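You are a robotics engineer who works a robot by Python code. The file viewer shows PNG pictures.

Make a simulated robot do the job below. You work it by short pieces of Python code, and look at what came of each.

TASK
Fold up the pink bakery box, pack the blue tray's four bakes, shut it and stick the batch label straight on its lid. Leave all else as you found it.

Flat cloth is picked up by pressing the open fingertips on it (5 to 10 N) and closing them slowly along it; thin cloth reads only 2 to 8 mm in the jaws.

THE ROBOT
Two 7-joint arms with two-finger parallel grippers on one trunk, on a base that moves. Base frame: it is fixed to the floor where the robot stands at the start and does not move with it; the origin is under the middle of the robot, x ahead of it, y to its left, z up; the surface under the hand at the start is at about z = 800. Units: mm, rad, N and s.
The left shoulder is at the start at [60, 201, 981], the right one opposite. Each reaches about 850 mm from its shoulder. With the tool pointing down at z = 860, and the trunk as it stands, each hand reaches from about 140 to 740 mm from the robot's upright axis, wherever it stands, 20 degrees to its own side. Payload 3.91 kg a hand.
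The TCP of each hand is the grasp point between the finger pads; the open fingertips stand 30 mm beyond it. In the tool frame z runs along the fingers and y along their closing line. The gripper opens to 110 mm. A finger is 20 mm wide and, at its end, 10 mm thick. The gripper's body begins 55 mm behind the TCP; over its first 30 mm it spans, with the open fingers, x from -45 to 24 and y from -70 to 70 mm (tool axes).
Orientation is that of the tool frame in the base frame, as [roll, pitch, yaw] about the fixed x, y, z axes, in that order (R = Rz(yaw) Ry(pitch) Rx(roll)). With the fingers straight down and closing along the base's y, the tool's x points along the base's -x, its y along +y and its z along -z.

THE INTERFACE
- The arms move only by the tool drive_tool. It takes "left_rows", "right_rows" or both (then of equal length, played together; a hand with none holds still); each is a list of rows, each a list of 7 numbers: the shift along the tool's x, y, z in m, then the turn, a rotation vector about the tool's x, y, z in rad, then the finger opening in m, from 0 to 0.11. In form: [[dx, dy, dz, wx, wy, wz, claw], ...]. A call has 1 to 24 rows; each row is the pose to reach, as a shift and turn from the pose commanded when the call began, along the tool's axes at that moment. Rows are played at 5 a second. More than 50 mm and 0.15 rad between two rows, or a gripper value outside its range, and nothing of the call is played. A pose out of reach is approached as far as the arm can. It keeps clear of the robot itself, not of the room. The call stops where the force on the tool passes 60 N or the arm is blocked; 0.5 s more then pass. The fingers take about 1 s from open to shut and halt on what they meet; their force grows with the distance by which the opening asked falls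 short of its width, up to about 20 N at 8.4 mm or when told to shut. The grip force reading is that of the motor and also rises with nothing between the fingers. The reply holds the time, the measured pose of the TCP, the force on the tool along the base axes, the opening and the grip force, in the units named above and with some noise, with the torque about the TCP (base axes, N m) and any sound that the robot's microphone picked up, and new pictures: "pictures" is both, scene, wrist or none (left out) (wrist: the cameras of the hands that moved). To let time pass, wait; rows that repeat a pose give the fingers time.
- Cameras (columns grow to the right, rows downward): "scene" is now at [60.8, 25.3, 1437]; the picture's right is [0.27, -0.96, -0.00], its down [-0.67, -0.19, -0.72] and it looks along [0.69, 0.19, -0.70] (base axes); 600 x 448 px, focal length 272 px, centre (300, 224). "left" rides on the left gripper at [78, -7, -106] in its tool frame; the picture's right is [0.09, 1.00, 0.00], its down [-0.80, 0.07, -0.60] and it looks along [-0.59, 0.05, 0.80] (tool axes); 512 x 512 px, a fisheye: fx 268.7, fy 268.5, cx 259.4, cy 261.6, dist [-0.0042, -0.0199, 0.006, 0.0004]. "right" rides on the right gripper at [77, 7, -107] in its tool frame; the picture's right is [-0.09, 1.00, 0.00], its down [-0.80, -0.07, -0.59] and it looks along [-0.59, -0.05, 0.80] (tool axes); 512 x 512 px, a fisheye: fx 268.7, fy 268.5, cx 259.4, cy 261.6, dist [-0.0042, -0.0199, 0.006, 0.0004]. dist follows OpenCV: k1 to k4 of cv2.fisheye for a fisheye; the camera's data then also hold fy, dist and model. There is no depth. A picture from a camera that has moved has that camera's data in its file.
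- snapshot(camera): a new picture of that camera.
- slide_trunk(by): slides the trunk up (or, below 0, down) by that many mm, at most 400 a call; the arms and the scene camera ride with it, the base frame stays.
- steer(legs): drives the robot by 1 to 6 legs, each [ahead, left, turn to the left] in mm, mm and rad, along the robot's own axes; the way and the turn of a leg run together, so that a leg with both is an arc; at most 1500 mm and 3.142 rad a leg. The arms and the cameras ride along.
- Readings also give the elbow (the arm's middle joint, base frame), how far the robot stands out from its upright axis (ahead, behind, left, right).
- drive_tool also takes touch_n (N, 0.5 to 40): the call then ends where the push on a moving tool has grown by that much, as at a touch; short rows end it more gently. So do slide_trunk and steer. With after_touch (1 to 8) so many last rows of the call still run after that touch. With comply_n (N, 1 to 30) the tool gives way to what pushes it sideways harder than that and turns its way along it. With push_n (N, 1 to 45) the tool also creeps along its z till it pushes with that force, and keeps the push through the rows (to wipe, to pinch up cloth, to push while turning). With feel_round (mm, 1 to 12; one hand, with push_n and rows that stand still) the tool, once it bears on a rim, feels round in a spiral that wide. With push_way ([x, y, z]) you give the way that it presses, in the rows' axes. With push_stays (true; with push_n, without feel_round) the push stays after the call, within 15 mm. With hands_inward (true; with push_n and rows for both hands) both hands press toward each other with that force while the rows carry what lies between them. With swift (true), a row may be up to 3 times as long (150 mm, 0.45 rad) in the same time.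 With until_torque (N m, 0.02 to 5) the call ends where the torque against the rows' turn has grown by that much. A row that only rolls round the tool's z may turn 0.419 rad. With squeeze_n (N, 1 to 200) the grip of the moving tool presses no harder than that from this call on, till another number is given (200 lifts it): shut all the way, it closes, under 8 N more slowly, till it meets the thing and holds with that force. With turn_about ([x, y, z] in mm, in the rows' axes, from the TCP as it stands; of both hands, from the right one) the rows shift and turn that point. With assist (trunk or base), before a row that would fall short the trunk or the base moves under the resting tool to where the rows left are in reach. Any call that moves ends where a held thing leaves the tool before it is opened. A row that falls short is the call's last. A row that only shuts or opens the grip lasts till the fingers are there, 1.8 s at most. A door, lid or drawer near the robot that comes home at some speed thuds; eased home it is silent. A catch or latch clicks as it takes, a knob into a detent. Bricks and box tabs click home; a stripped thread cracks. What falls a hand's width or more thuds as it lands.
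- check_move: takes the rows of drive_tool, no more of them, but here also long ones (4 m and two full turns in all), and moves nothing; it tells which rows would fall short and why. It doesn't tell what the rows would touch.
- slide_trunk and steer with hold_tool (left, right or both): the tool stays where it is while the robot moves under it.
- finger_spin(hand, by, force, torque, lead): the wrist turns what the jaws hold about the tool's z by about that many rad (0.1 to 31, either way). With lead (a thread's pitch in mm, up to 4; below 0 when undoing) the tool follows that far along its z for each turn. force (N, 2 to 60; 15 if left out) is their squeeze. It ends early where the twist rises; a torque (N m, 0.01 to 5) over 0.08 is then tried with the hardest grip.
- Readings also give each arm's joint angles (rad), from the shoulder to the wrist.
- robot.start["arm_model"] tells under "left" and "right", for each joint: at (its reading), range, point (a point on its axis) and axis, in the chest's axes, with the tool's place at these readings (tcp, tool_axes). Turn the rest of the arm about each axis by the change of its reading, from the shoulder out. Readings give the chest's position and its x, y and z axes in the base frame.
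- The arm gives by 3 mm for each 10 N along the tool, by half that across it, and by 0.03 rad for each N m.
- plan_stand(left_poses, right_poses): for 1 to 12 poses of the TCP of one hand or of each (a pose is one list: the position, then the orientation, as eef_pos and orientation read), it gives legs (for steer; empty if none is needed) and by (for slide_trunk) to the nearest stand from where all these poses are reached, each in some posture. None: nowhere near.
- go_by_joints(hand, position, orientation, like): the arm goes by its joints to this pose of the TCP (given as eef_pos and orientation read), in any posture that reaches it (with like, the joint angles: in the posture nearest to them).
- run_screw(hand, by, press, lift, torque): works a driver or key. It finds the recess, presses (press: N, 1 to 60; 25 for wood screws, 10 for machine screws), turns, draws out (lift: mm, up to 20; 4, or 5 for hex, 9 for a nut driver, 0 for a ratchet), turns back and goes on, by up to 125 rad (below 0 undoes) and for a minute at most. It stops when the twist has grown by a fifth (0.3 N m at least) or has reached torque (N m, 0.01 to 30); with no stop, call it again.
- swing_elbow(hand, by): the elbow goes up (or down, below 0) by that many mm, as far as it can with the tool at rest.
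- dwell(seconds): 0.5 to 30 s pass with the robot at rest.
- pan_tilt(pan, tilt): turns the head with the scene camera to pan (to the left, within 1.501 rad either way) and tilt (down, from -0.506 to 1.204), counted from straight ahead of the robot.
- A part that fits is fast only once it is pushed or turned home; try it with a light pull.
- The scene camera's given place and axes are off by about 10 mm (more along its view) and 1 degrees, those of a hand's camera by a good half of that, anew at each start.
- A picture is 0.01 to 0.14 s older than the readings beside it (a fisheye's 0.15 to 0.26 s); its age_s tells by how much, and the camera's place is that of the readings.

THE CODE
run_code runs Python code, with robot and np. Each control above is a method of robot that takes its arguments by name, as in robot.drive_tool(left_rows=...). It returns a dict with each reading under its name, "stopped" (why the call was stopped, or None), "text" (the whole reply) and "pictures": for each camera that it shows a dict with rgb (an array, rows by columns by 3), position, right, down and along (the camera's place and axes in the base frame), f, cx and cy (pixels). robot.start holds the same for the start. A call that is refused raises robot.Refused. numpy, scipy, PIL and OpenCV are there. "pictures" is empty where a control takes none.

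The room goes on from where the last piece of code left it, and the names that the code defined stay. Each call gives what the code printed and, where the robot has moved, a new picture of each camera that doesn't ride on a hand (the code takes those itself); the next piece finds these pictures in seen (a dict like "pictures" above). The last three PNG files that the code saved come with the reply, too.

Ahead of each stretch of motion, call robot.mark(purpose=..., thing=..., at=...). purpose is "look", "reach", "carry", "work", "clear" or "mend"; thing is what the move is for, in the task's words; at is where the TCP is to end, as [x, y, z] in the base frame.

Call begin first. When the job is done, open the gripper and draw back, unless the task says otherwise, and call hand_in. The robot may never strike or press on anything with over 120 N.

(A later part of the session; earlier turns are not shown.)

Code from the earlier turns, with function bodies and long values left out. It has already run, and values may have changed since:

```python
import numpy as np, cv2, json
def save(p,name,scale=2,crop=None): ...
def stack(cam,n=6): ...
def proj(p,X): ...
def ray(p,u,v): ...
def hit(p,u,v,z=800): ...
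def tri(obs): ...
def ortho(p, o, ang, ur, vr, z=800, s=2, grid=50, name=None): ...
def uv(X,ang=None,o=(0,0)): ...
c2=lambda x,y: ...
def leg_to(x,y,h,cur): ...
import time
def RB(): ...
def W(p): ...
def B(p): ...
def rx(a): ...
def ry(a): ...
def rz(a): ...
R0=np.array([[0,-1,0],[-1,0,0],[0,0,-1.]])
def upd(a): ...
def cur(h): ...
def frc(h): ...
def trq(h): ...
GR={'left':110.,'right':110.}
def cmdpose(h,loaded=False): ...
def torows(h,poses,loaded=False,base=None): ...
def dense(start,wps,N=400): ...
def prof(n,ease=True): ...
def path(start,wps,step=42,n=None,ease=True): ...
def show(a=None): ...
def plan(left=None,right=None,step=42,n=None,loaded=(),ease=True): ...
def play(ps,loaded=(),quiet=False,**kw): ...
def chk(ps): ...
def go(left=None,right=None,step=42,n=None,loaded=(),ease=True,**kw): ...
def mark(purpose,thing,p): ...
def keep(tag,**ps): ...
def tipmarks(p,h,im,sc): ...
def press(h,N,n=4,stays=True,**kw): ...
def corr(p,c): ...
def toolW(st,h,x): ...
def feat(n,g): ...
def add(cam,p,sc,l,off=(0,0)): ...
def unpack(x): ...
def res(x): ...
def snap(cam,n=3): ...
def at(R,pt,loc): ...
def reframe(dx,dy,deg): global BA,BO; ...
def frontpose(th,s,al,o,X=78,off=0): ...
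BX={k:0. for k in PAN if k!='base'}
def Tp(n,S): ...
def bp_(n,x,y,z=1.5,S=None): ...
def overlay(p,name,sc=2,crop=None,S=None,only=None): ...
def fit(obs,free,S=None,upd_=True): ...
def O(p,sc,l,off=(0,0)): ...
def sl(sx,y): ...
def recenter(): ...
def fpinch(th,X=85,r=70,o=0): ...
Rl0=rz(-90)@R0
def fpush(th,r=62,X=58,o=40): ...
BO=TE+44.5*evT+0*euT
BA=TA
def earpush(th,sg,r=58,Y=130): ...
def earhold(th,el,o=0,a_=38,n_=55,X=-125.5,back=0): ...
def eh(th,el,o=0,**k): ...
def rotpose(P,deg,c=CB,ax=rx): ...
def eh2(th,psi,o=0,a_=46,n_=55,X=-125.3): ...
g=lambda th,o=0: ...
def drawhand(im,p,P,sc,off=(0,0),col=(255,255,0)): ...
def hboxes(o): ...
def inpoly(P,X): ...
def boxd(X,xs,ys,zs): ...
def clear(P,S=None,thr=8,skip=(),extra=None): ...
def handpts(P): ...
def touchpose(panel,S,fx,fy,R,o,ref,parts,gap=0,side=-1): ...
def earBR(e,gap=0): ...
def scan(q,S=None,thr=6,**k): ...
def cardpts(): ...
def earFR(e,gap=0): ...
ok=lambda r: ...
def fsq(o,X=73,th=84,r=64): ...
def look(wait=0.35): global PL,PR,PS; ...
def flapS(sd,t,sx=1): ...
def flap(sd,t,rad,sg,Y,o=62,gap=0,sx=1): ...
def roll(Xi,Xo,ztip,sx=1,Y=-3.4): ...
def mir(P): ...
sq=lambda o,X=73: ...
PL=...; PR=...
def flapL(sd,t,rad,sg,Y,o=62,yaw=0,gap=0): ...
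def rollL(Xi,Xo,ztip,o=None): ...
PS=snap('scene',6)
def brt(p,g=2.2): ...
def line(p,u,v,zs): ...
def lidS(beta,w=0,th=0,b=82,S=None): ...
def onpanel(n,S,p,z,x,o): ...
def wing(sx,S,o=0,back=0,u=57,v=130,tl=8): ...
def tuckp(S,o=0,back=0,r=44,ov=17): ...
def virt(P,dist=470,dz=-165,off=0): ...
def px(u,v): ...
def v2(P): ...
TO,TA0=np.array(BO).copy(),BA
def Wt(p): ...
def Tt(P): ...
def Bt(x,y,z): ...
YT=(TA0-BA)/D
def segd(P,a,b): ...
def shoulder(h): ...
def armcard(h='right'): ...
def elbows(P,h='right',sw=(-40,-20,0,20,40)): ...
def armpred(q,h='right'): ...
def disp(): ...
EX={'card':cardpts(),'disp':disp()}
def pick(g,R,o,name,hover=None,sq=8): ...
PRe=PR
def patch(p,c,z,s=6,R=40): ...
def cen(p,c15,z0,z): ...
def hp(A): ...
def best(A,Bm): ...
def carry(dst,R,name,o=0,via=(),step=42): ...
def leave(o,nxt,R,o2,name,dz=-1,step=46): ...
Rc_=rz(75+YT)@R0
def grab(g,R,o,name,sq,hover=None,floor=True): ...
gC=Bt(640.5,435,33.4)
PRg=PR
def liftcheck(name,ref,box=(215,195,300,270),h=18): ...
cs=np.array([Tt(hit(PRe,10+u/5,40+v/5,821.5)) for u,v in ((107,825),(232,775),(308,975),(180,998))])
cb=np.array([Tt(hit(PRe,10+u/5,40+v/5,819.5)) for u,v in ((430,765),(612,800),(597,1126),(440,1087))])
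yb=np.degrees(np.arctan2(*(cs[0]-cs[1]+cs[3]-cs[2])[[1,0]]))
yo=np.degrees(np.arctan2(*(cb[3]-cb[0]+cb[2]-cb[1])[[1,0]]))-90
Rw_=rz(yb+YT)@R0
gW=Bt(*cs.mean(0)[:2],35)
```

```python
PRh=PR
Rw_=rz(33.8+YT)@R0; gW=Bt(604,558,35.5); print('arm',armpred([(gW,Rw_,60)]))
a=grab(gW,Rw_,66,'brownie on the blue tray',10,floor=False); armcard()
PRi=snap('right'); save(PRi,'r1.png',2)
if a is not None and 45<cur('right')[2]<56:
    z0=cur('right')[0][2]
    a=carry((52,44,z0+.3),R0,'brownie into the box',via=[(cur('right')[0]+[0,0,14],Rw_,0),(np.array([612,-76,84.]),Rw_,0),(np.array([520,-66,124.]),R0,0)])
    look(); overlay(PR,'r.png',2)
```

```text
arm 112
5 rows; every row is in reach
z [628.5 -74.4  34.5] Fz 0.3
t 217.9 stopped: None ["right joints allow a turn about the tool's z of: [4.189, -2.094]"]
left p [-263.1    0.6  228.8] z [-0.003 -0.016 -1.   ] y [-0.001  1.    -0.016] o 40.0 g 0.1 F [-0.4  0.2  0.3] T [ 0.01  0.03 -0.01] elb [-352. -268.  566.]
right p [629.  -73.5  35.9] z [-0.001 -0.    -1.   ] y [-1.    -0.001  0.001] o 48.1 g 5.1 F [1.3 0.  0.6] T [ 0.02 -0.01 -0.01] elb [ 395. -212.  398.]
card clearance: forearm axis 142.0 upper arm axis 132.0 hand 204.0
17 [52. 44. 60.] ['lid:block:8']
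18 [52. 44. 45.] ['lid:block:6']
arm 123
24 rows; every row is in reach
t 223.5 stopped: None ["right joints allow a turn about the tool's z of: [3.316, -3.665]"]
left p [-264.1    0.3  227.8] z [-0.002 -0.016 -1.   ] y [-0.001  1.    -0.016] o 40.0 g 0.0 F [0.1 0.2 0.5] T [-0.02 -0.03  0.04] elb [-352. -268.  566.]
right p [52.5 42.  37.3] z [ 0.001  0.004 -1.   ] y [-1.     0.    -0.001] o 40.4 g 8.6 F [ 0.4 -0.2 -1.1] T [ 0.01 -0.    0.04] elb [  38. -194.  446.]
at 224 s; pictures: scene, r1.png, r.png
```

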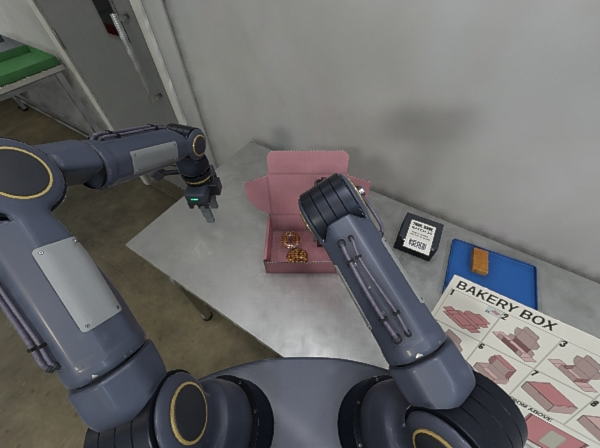

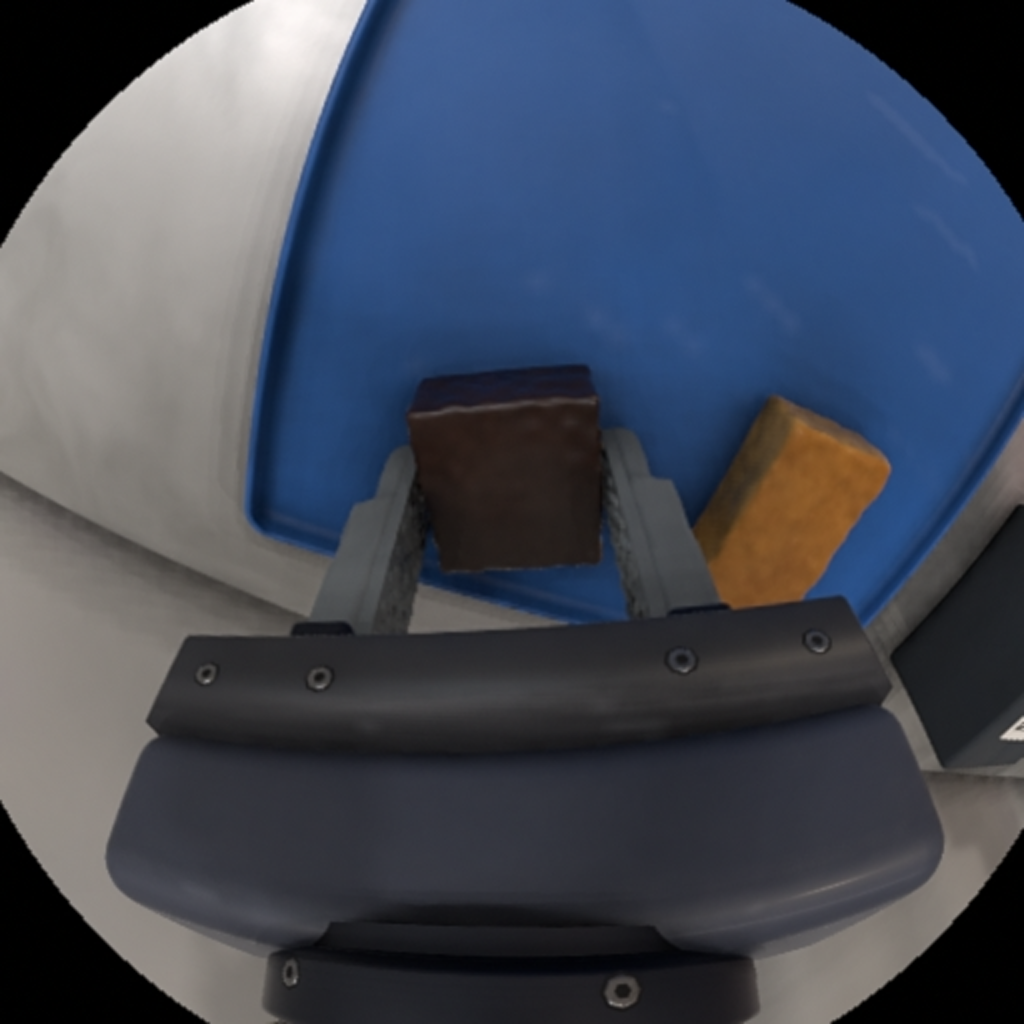

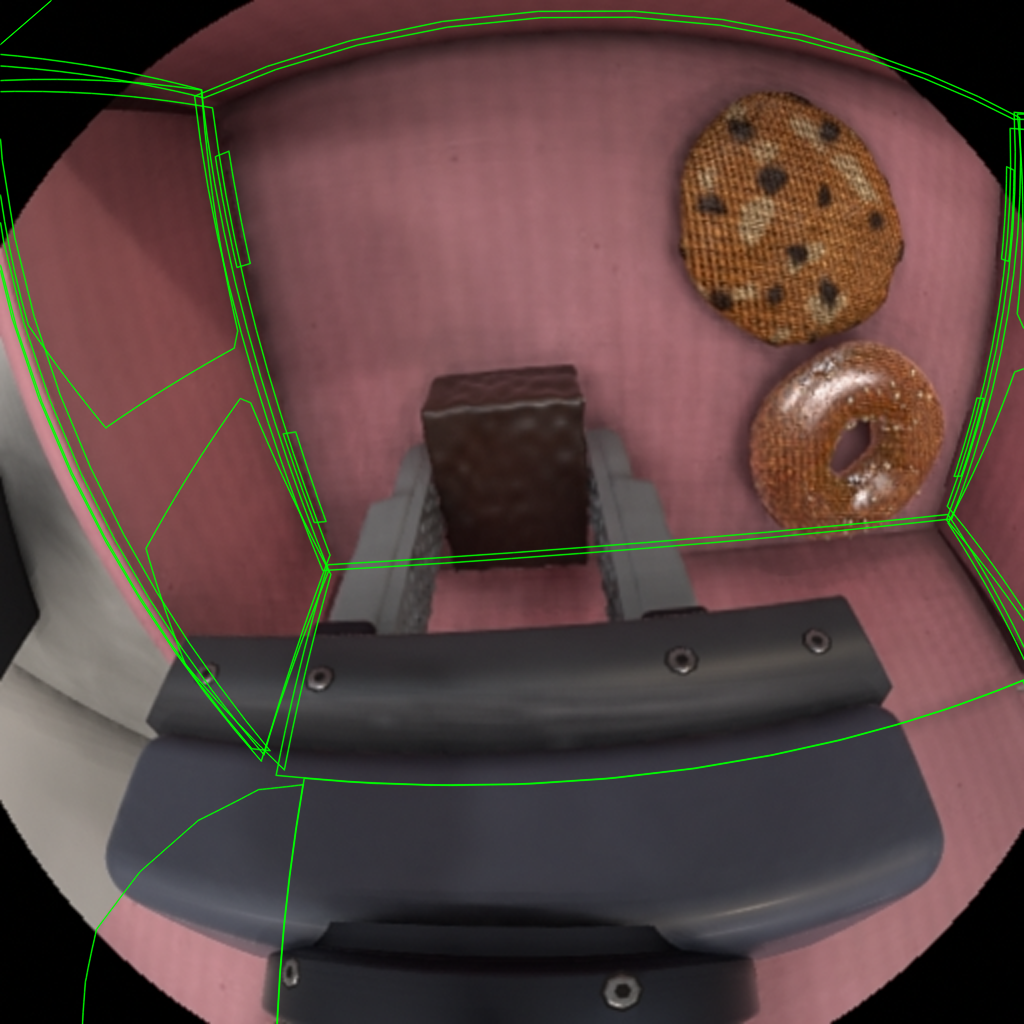

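```python
p,Rc,_=cur('right'); p=p+[0,0,-1.6]
mark('clear','brownie',p)
a=play({'right':[(p,Rc,0),(p,Rc,64),(p,Rc,64)]})
look(); save(PR,'r.png',2); ortho(PR,BO,BA,(0,110),(-10,100),z=826,s=8,grid=10,name='o.png')
```

```text
t 224.6 stopped: None ["right joints allow a turn about the tool's z of: [3.316, -3.665]"]
left p [-264.1    0.3  227.8] z [-0.002 -0.016 -1.   ] y [-0.001  1.    -0.016] o 40.0 g 0.1 F [ 0.2 -0.1 -0.9] T [ 0.03 -0.02  0.03] elb [-352. -268.  566.]
right p [53.4 44.  34.8] z [ 0.003  0.003 -1.   ] y [-1.     0.    -0.003] o 64.3 g 0.1 F [-0.4  0.5  0. ] T [0.   0.01 0.01] elb [  35. -198.  443.]
at 225 s; pictures: scene, r.png, o.png
```

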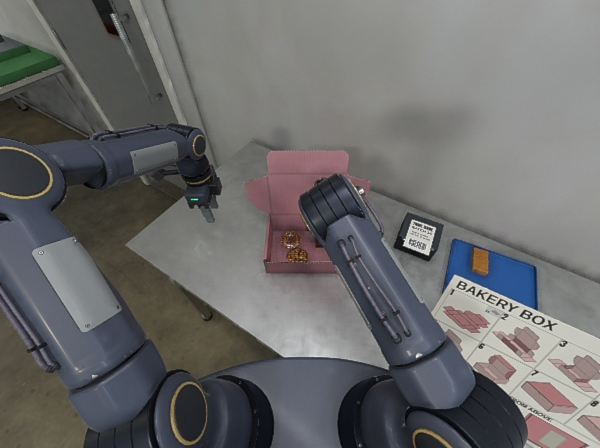

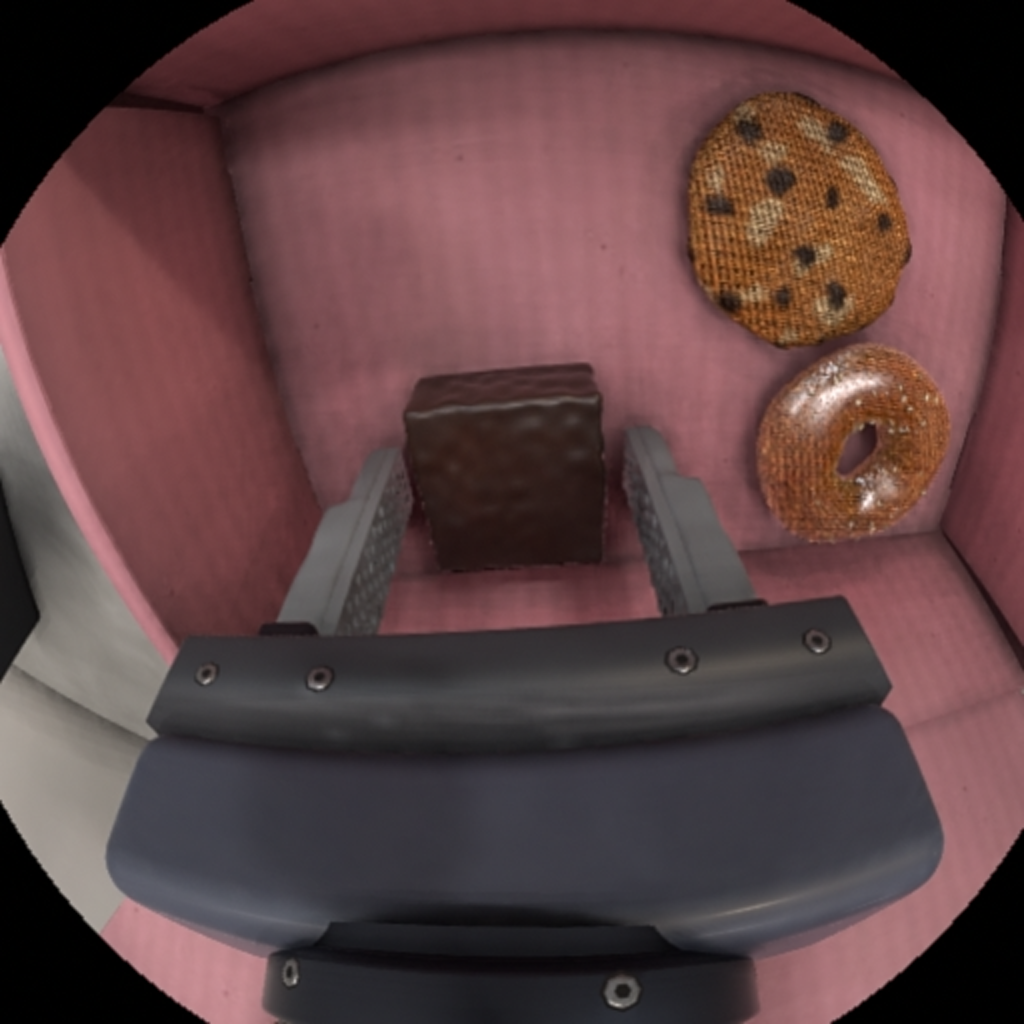

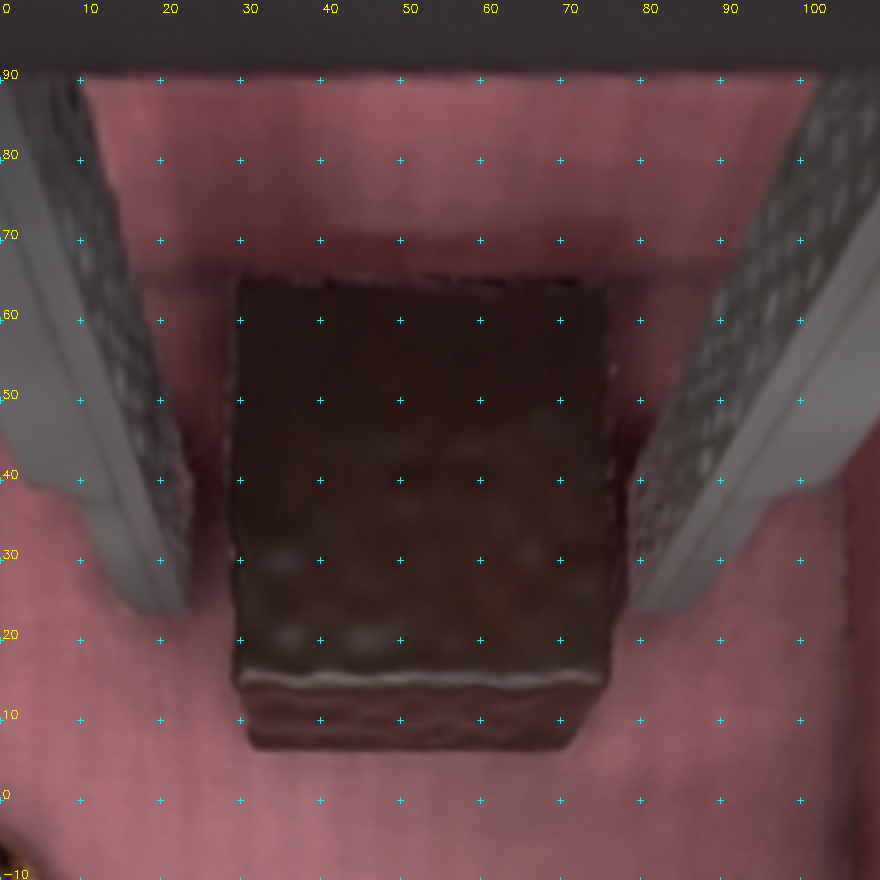

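```python
Ro_=rz(10.7+YT)@R0; gO=Bt(519.5,538,35)
p,Rc,_=cmdpose('right',True)
w=[(p+[0,-2,45],Rc,64),(p+[14,-10,84],Rc,64),(np.array([165,-4,130.]),rz(-4)@R0,62),(np.array([310,-30,130.]),rz(-12)@R0,60),(Bt(475,500,120),Ro_,60),(gO+[0,0,46],Ro_,60)]
q=path((p,Rc,64),w,step=46); q+=[q[-1]]
scan(q[1:],extra=EX,thr=12); print('arm',armpred(q)); r=chk({'right':q})
if ok(r):
    mark('reach','oat bar on the blue tray',gO); a=play({'right':q}); armcard()
    look(); save(PR,'r.png',2); save(PS,'s.png',5,(190,80,410,280)); ortho(PR,TO,TA0,(440,600),(460,620),z=823,s=6,grid=20,name='o.png')
```

```text
1 [ 75.  30. 121.] ['earBR:tip-:11', 'ridgeR:tip-:10', 'innerR:tip-:10']
arm 157
17 rows; every row is in reach
t 229.2 stopped: None ["right joints allow a turn about the tool's z of: [3.84, -2.967]"]
left p [-262.1    1.2  228.9] z [-0.003 -0.016 -1.   ] y [-0.001  1.    -0.016] o 40.0 g 0.0 F [-0.2 -0.8  0.8] T [-0.04 -0.02  0.  ] elb [-352. -268.  566.]
right p [545.6 -45.5  78.4] z [-0.002 -0.006 -1.   ] y [-0.921  0.391 -0.   ] o 60.0 g 0.0 F [-0.   0.3  1.2] T [ 0.    0.02 -0.01] elb [ 326. -191.  455.]
card clearance: forearm axis 177.0 upper arm axis 178.0 hand 167.0
at 229 s; pictures: scene, r.png, s.png, o.png
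```

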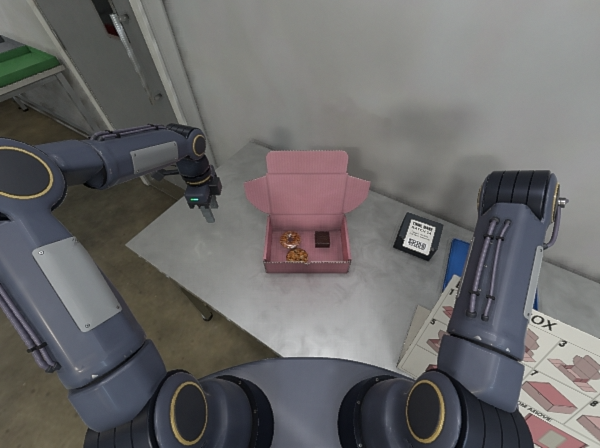

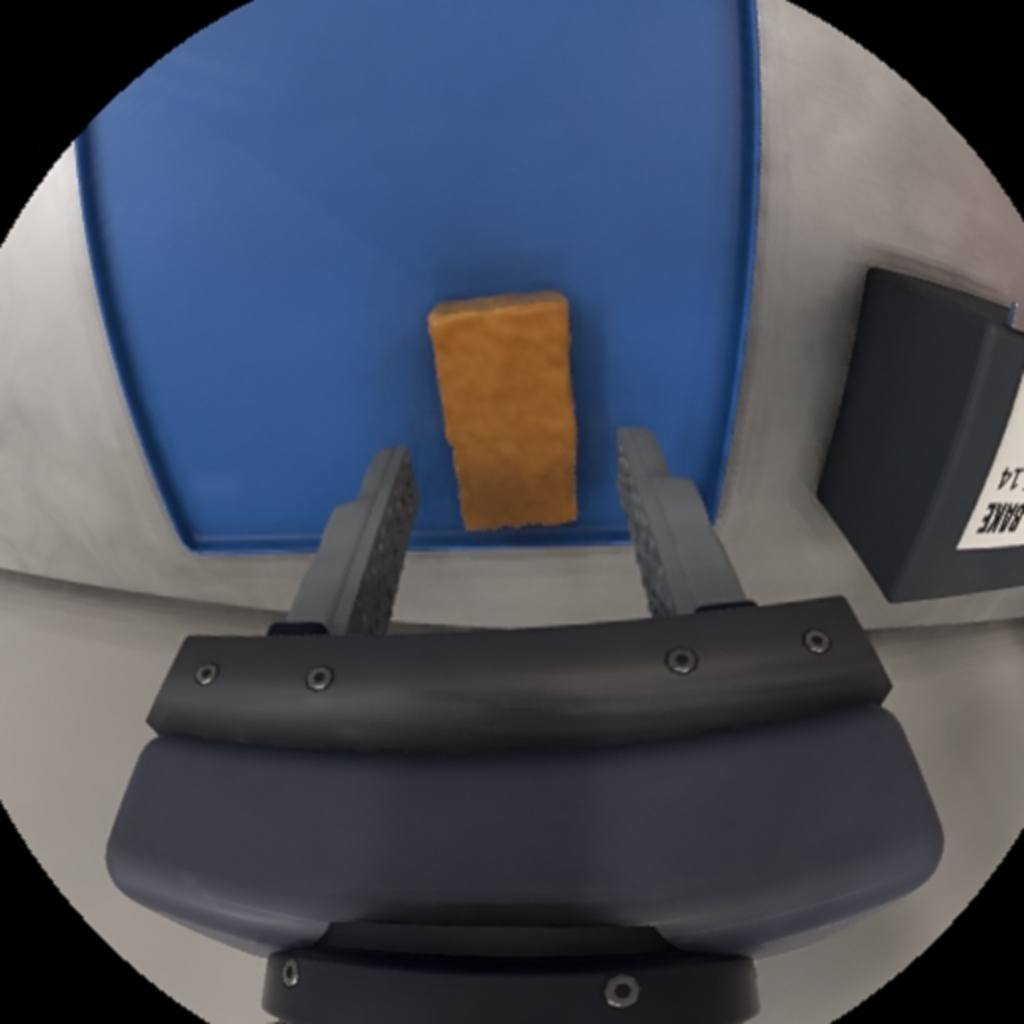

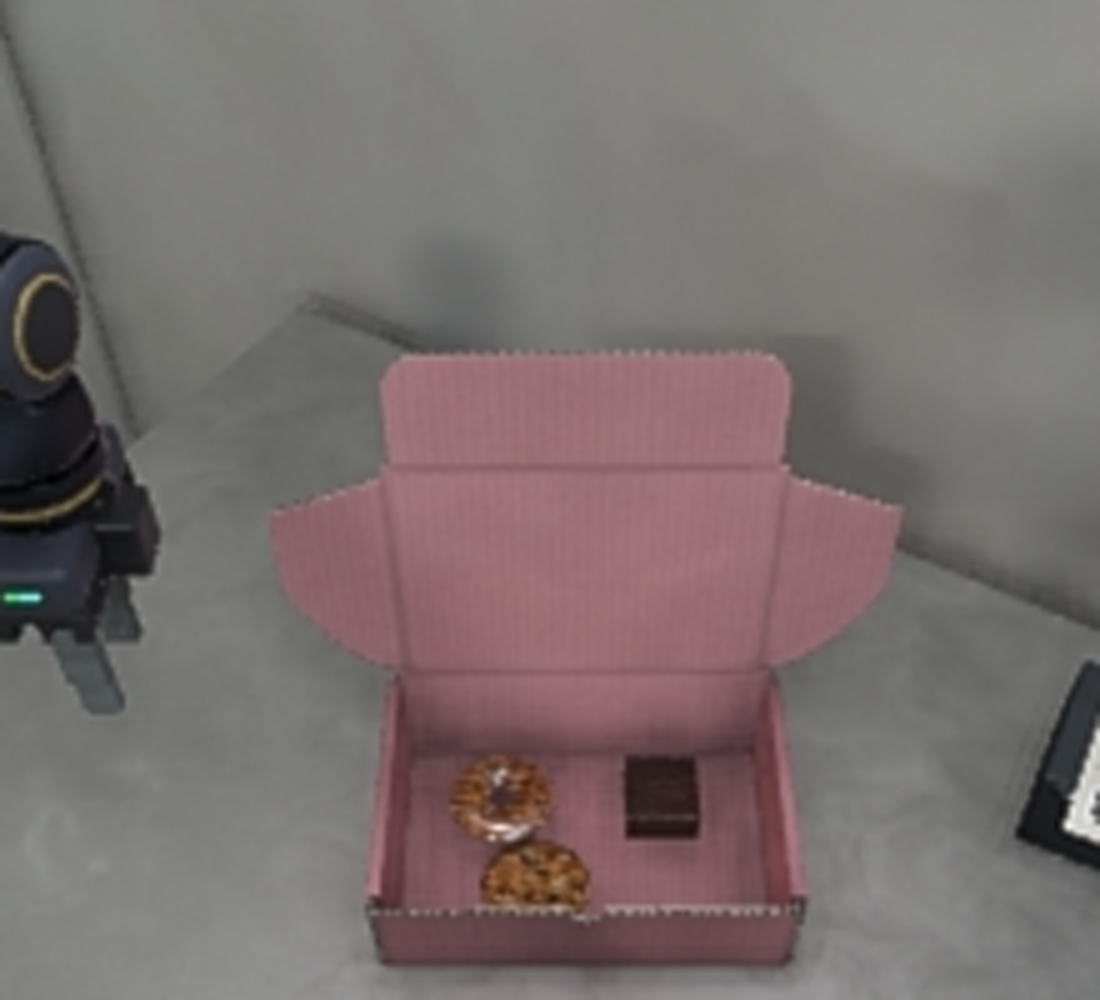

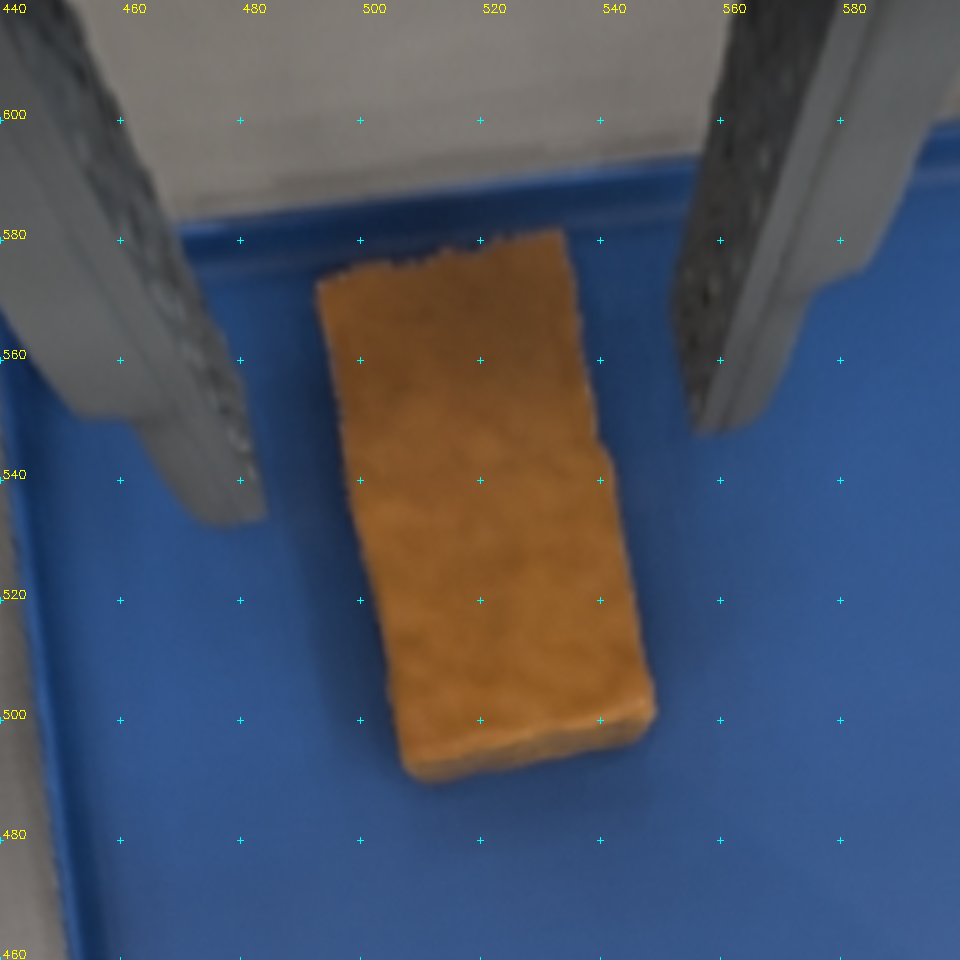

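```python
PRj=PR
Ro_=rz(11+YT)@R0; gO=Bt(521,538,34.6)
a=grab(gO,Ro_,57,'oat bar on the blue tray',7,floor=False); armcard()
time.sleep(.3); PRk=snap('right')
if a is not None and 36<cur('right')[2]<47 and liftcheck('oat bar into the box',PRk,box=(230,190,285,280)):
    z0=gO[2]
    a=carry((60,-28,z0+.2),Rl0,'oat bar into the box',via=[(np.array([532,-46,90.]),Ro_,0),(np.array([460,-46,126.]),rz(-30)@R0,0)])
look(); overlay(PR,'r.png',2)
```

```text
5 rows; every row is in reach
z [552.3 -44.8  34.1] Fz -0.2
t 231.9 stopped: None ["right joints allow a turn about the tool's z of: [3.84, -2.967]"]
left p [-262.1    1.2  228.9] z [-0.003 -0.016 -1.   ] y [-0.001  1.    -0.016] o 40.0 g 0.1 F [0.8 0.7 0.1] T [-0.   -0.01  0.01] elb [-352. -266.  568.]
right p [552.1 -44.9  34.3] z [-0.004  0.    -1.   ] y [-0.92   0.392  0.004] o 43.3 g 5.5 F [ 0.1 -0.1  0.4] T [ 0.06 -0.01  0.  ] elb [ 336. -184.  423.]
card clearance: forearm axis 154.0 upper arm axis 152.0 hand 187.0
match 1.0 shift 0 0 opening 43.3 43.1 None
16 [ 60. -28.  44.] ['base:tip+:11']
arm 153
22 rows; every row is in reach
t 237.4 stopped: None ["right joints allow a turn about the tool's z of: [1.92, -5.585]"]
left p [-264.     1.2  228. ] z [-0.002 -0.015 -1.   ] y [-0.001  1.    -0.015] o 40.0 g 0.0 F [0.4 0.7 0. ] T [-0.03 -0.    0.01] elb [-351. -269.  569.]
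right p [ 56.8 -25.8  33.8] z [ 0.008 -0.003 -1.   ] y [ 0.001  1.    -0.003] o 43.1 g 5.1 F [ 0.4 -1.2  4.9] T [-0.01 -0.02 -0.03] elb [ -31. -244.  448.]
at 237 s; pictures: scene, r1.png, r.png
```

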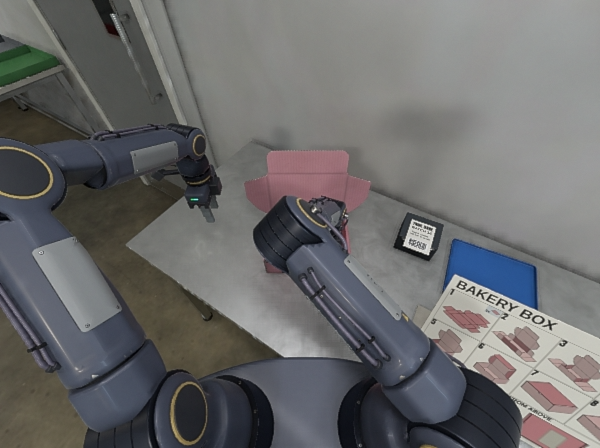

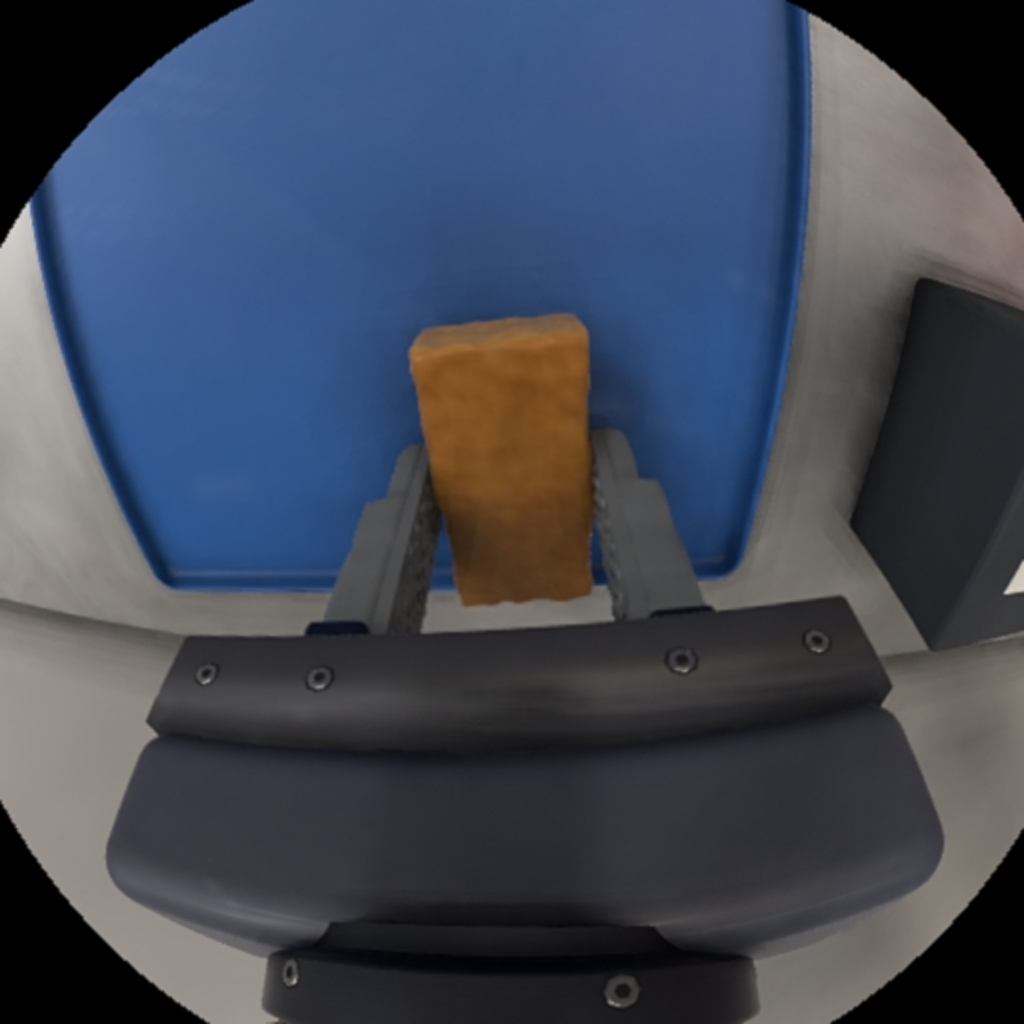

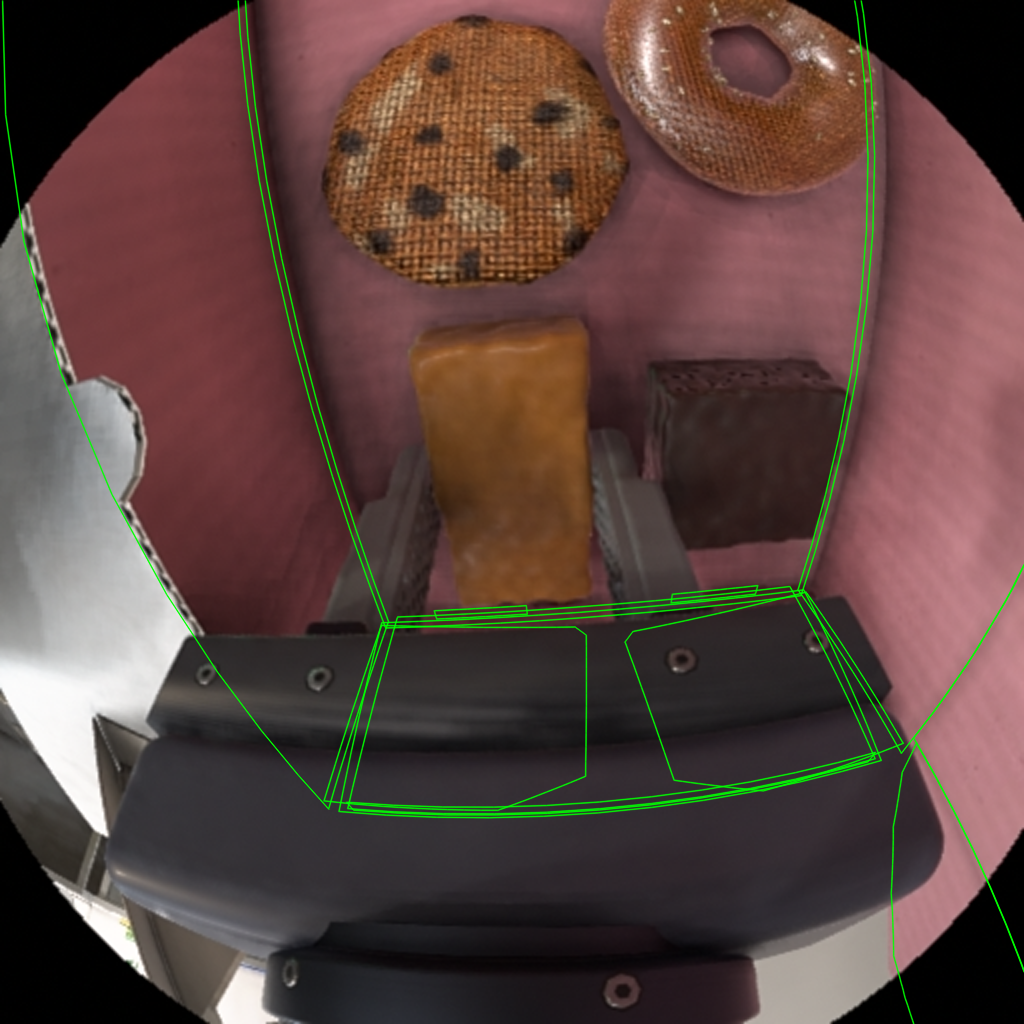

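```python
BX.update(y=2.5,wingR=0)
S1=lidS(98,0)
AR=wing(1,S1,40,52); AL=wing(-1,S1,40,52); print(AR[0].round(),AL[0].round())
p,Rc,_=cur('right')
q0=[(p+[0,0,.5],Rc,53)]*2
w=[(p+[0,0,50],Rc,53),(p+[12,0,98],rz(-84)@R0,53),(np.array([130,-8,205.]),rz(-20)@R0,46),(np.array([184,52,268.]),rz(55)@R0,40),(AR[0]+[3,-10,12],AR[1],40),AR]
qr=q0+path(q0[-1],w,step=48); n=len(qr)
pl=cmdpose('left')
ql=[pl]*7+path(pl,[(np.array([-215,80,272.]),AL[1],40),(AL[0]+[-3,-6,8],AL[1],40),AL],n=n-7)
qr+=[qr[-1]]; ql+=[ql[-1]]
scan(qr[3:],extra=EX,thr=12); scan(ql,thr=12); print('arm',armpred(qr)); r=chk({'left':ql,'right':qr})
if ok(r):
    mark('reach','wings of the box lid',AR[0]); a=play({'left':ql,'right':qr},loaded=('right',))
    look(); overlay(PR,'r.png',2); overlay(PL,'l.png',2); overlay(PS,'s.png',5,(190,80,410,280))
```

```text
[180. 121. 261.] [-180.  121.  261.]
arm 185
29 rows; every row is in reach
t 246.1 stopped: None ["left joints allow a turn about the tool's z of: [1.571, -4.538]", "right joints allow a turn about the tool's z of: [4.712, -1.396]"]
left p [-177.6  121.3  261.8] z [ 0.138 -0.137 -0.981] y [ 0.003  0.99  -0.138] o 40.0 g 0.0 F [-0.6  0.4 -0.1] T [0. 0. 0.] elb [-254. -166.  457.]
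right p [182.7 122.3 259.6] z [-0.141 -0.138 -0.98 ] y [ 0.003 -0.99   0.139] o 40.2 g 0.1 F [-0.1  0.6  1.3] T [-0.02 -0.04 -0.02] elb [ 198. -165.  470.]
at 246 s; pictures: scene, r.png, l.png, s.png
```

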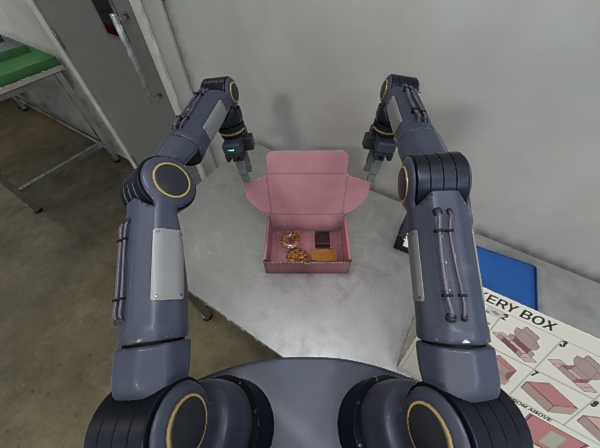

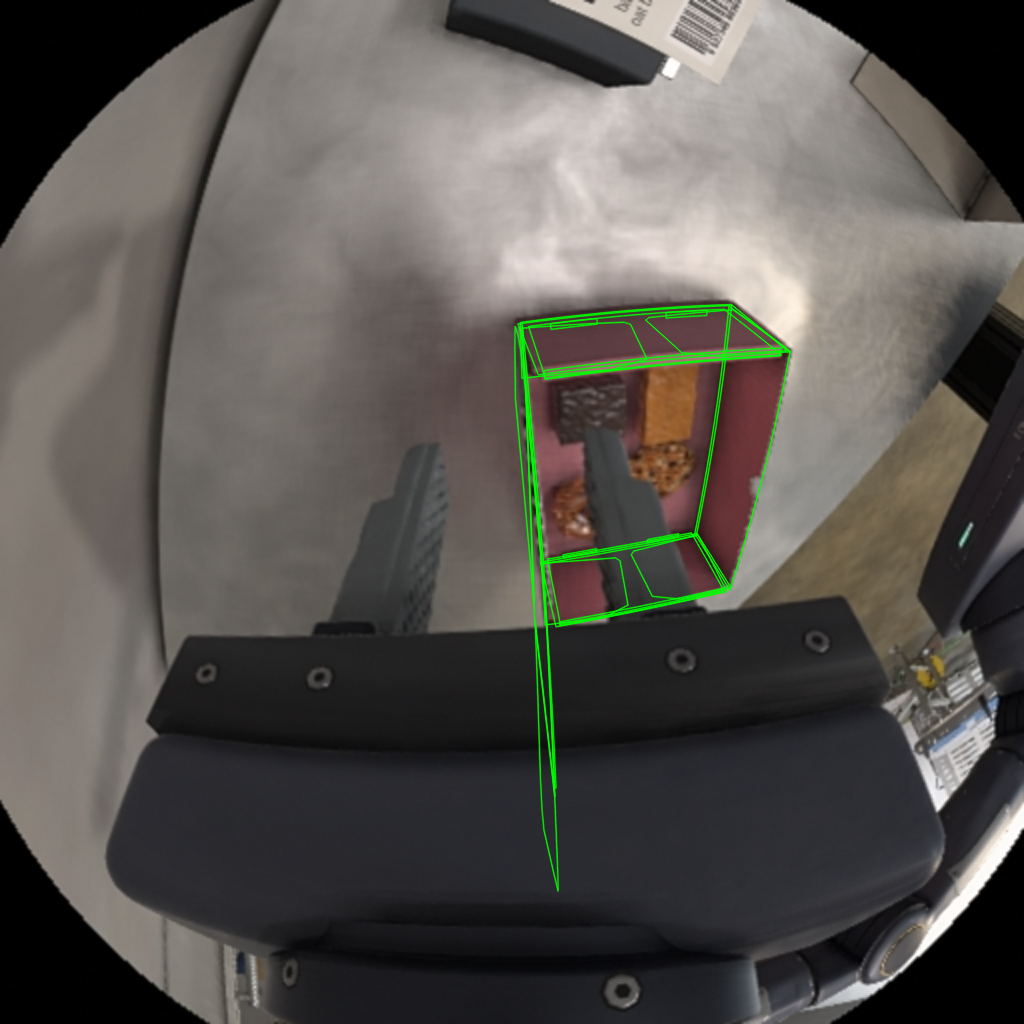

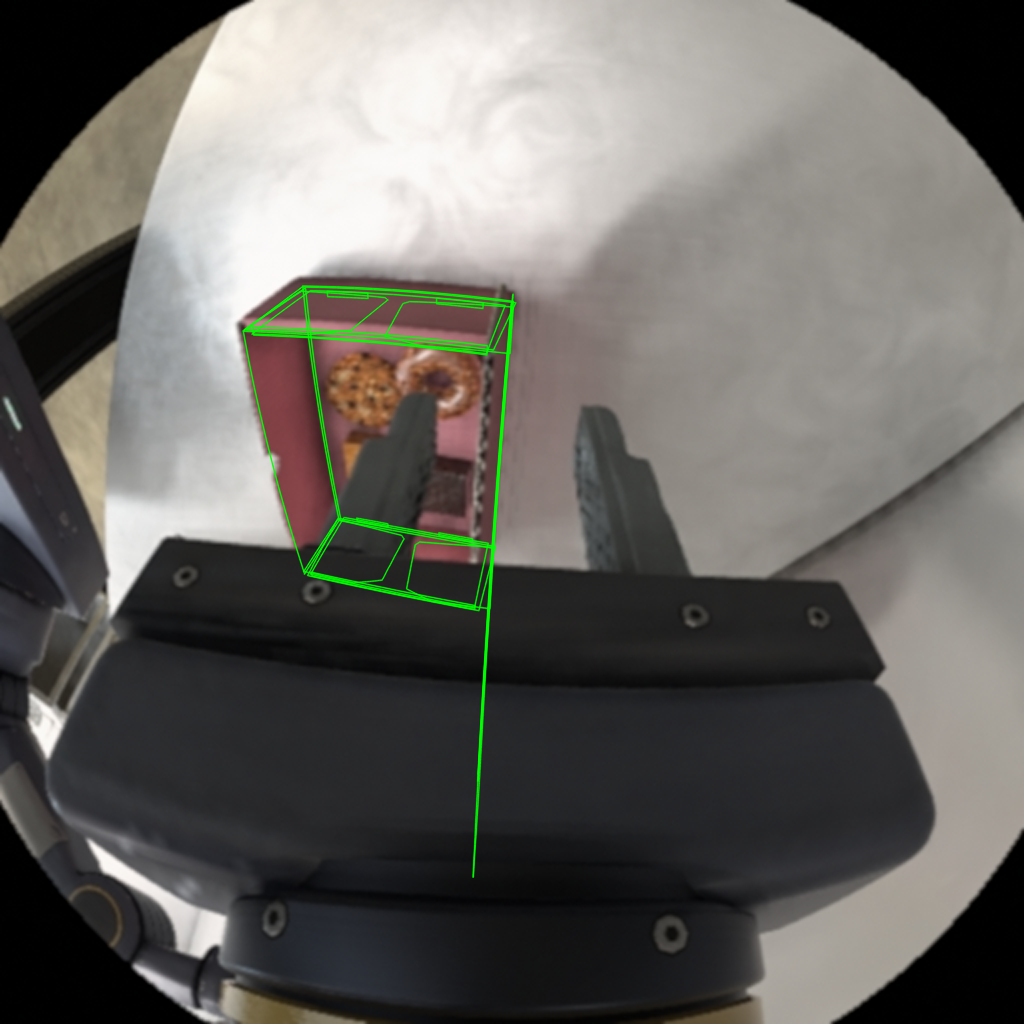

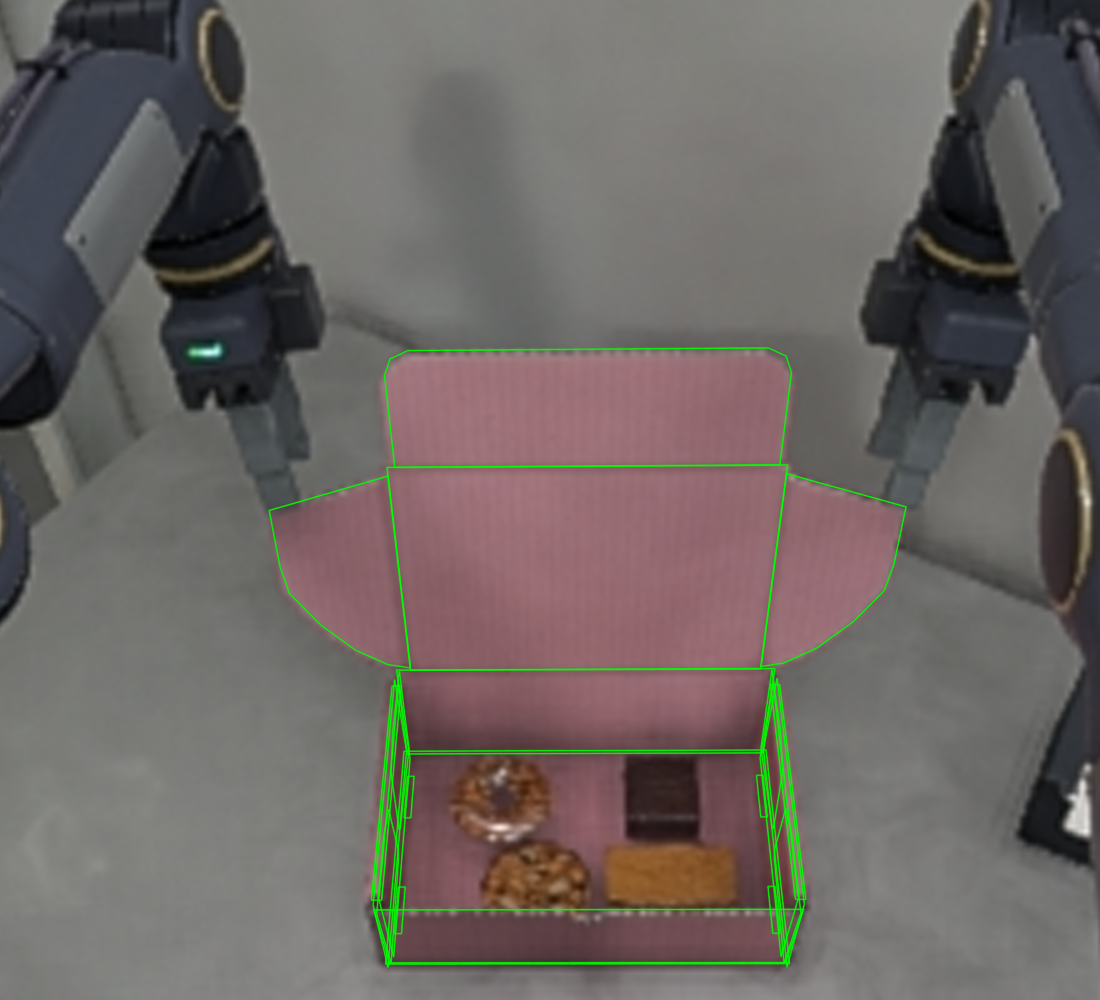

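```python
BX.update(x=-.5,y=1.2,yaw=.5)
S1=lidS(98,0)
def both(S,o=0,back=0): return wing(-1,S,o,back),wing(1,S,o,back)
def two(lst): return {'left':[l[0] for l in lst],'right':[l[1] for l in lst]}
q=[both(S1,o,b_) for o,b_ in ((38,42),(34,24),(30,8),(26,0),(26,0))]+[both(S1,0)]
ps=two(q); r=chk(ps)
if ok(r):
    mark('reach','wings of the box lid',ps['right'][-1][0]); a=play(ps,squeeze_n=200)
    CMD={h:ps[h][-1] for h in ps}
    look(); overlay(PR,'r.png',2); overlay(PL,'l.png',2)
```

```text
6 rows; every row is in reach
t 248.0 stopped: None ["left joints allow a turn about the tool's z of: [1.745, -4.538]", "right joints allow a turn about the tool's z of: [4.712, -1.396]"]
left p [-173.9  110.3  209. ] z [ 0.139 -0.138 -0.981] y [-0.009  0.99  -0.141] o 2.7 g 19.8 F [-0.1  0.5  1.3] T [ 0.05 -0.02  0.01] elb [-271. -166.  455.]
right p [170.8 113.3 210.4] z [-0.14 -0.14 -0.98] y [ 0.01 -0.99  0.14] o 2.7 g 20.0 F [-0.2 -0.6  0.9] T [-0.04 -0.02  0.02] elb [ 183. -165.  477.]
at 248 s; pictures: scene, r.png, l.png
```

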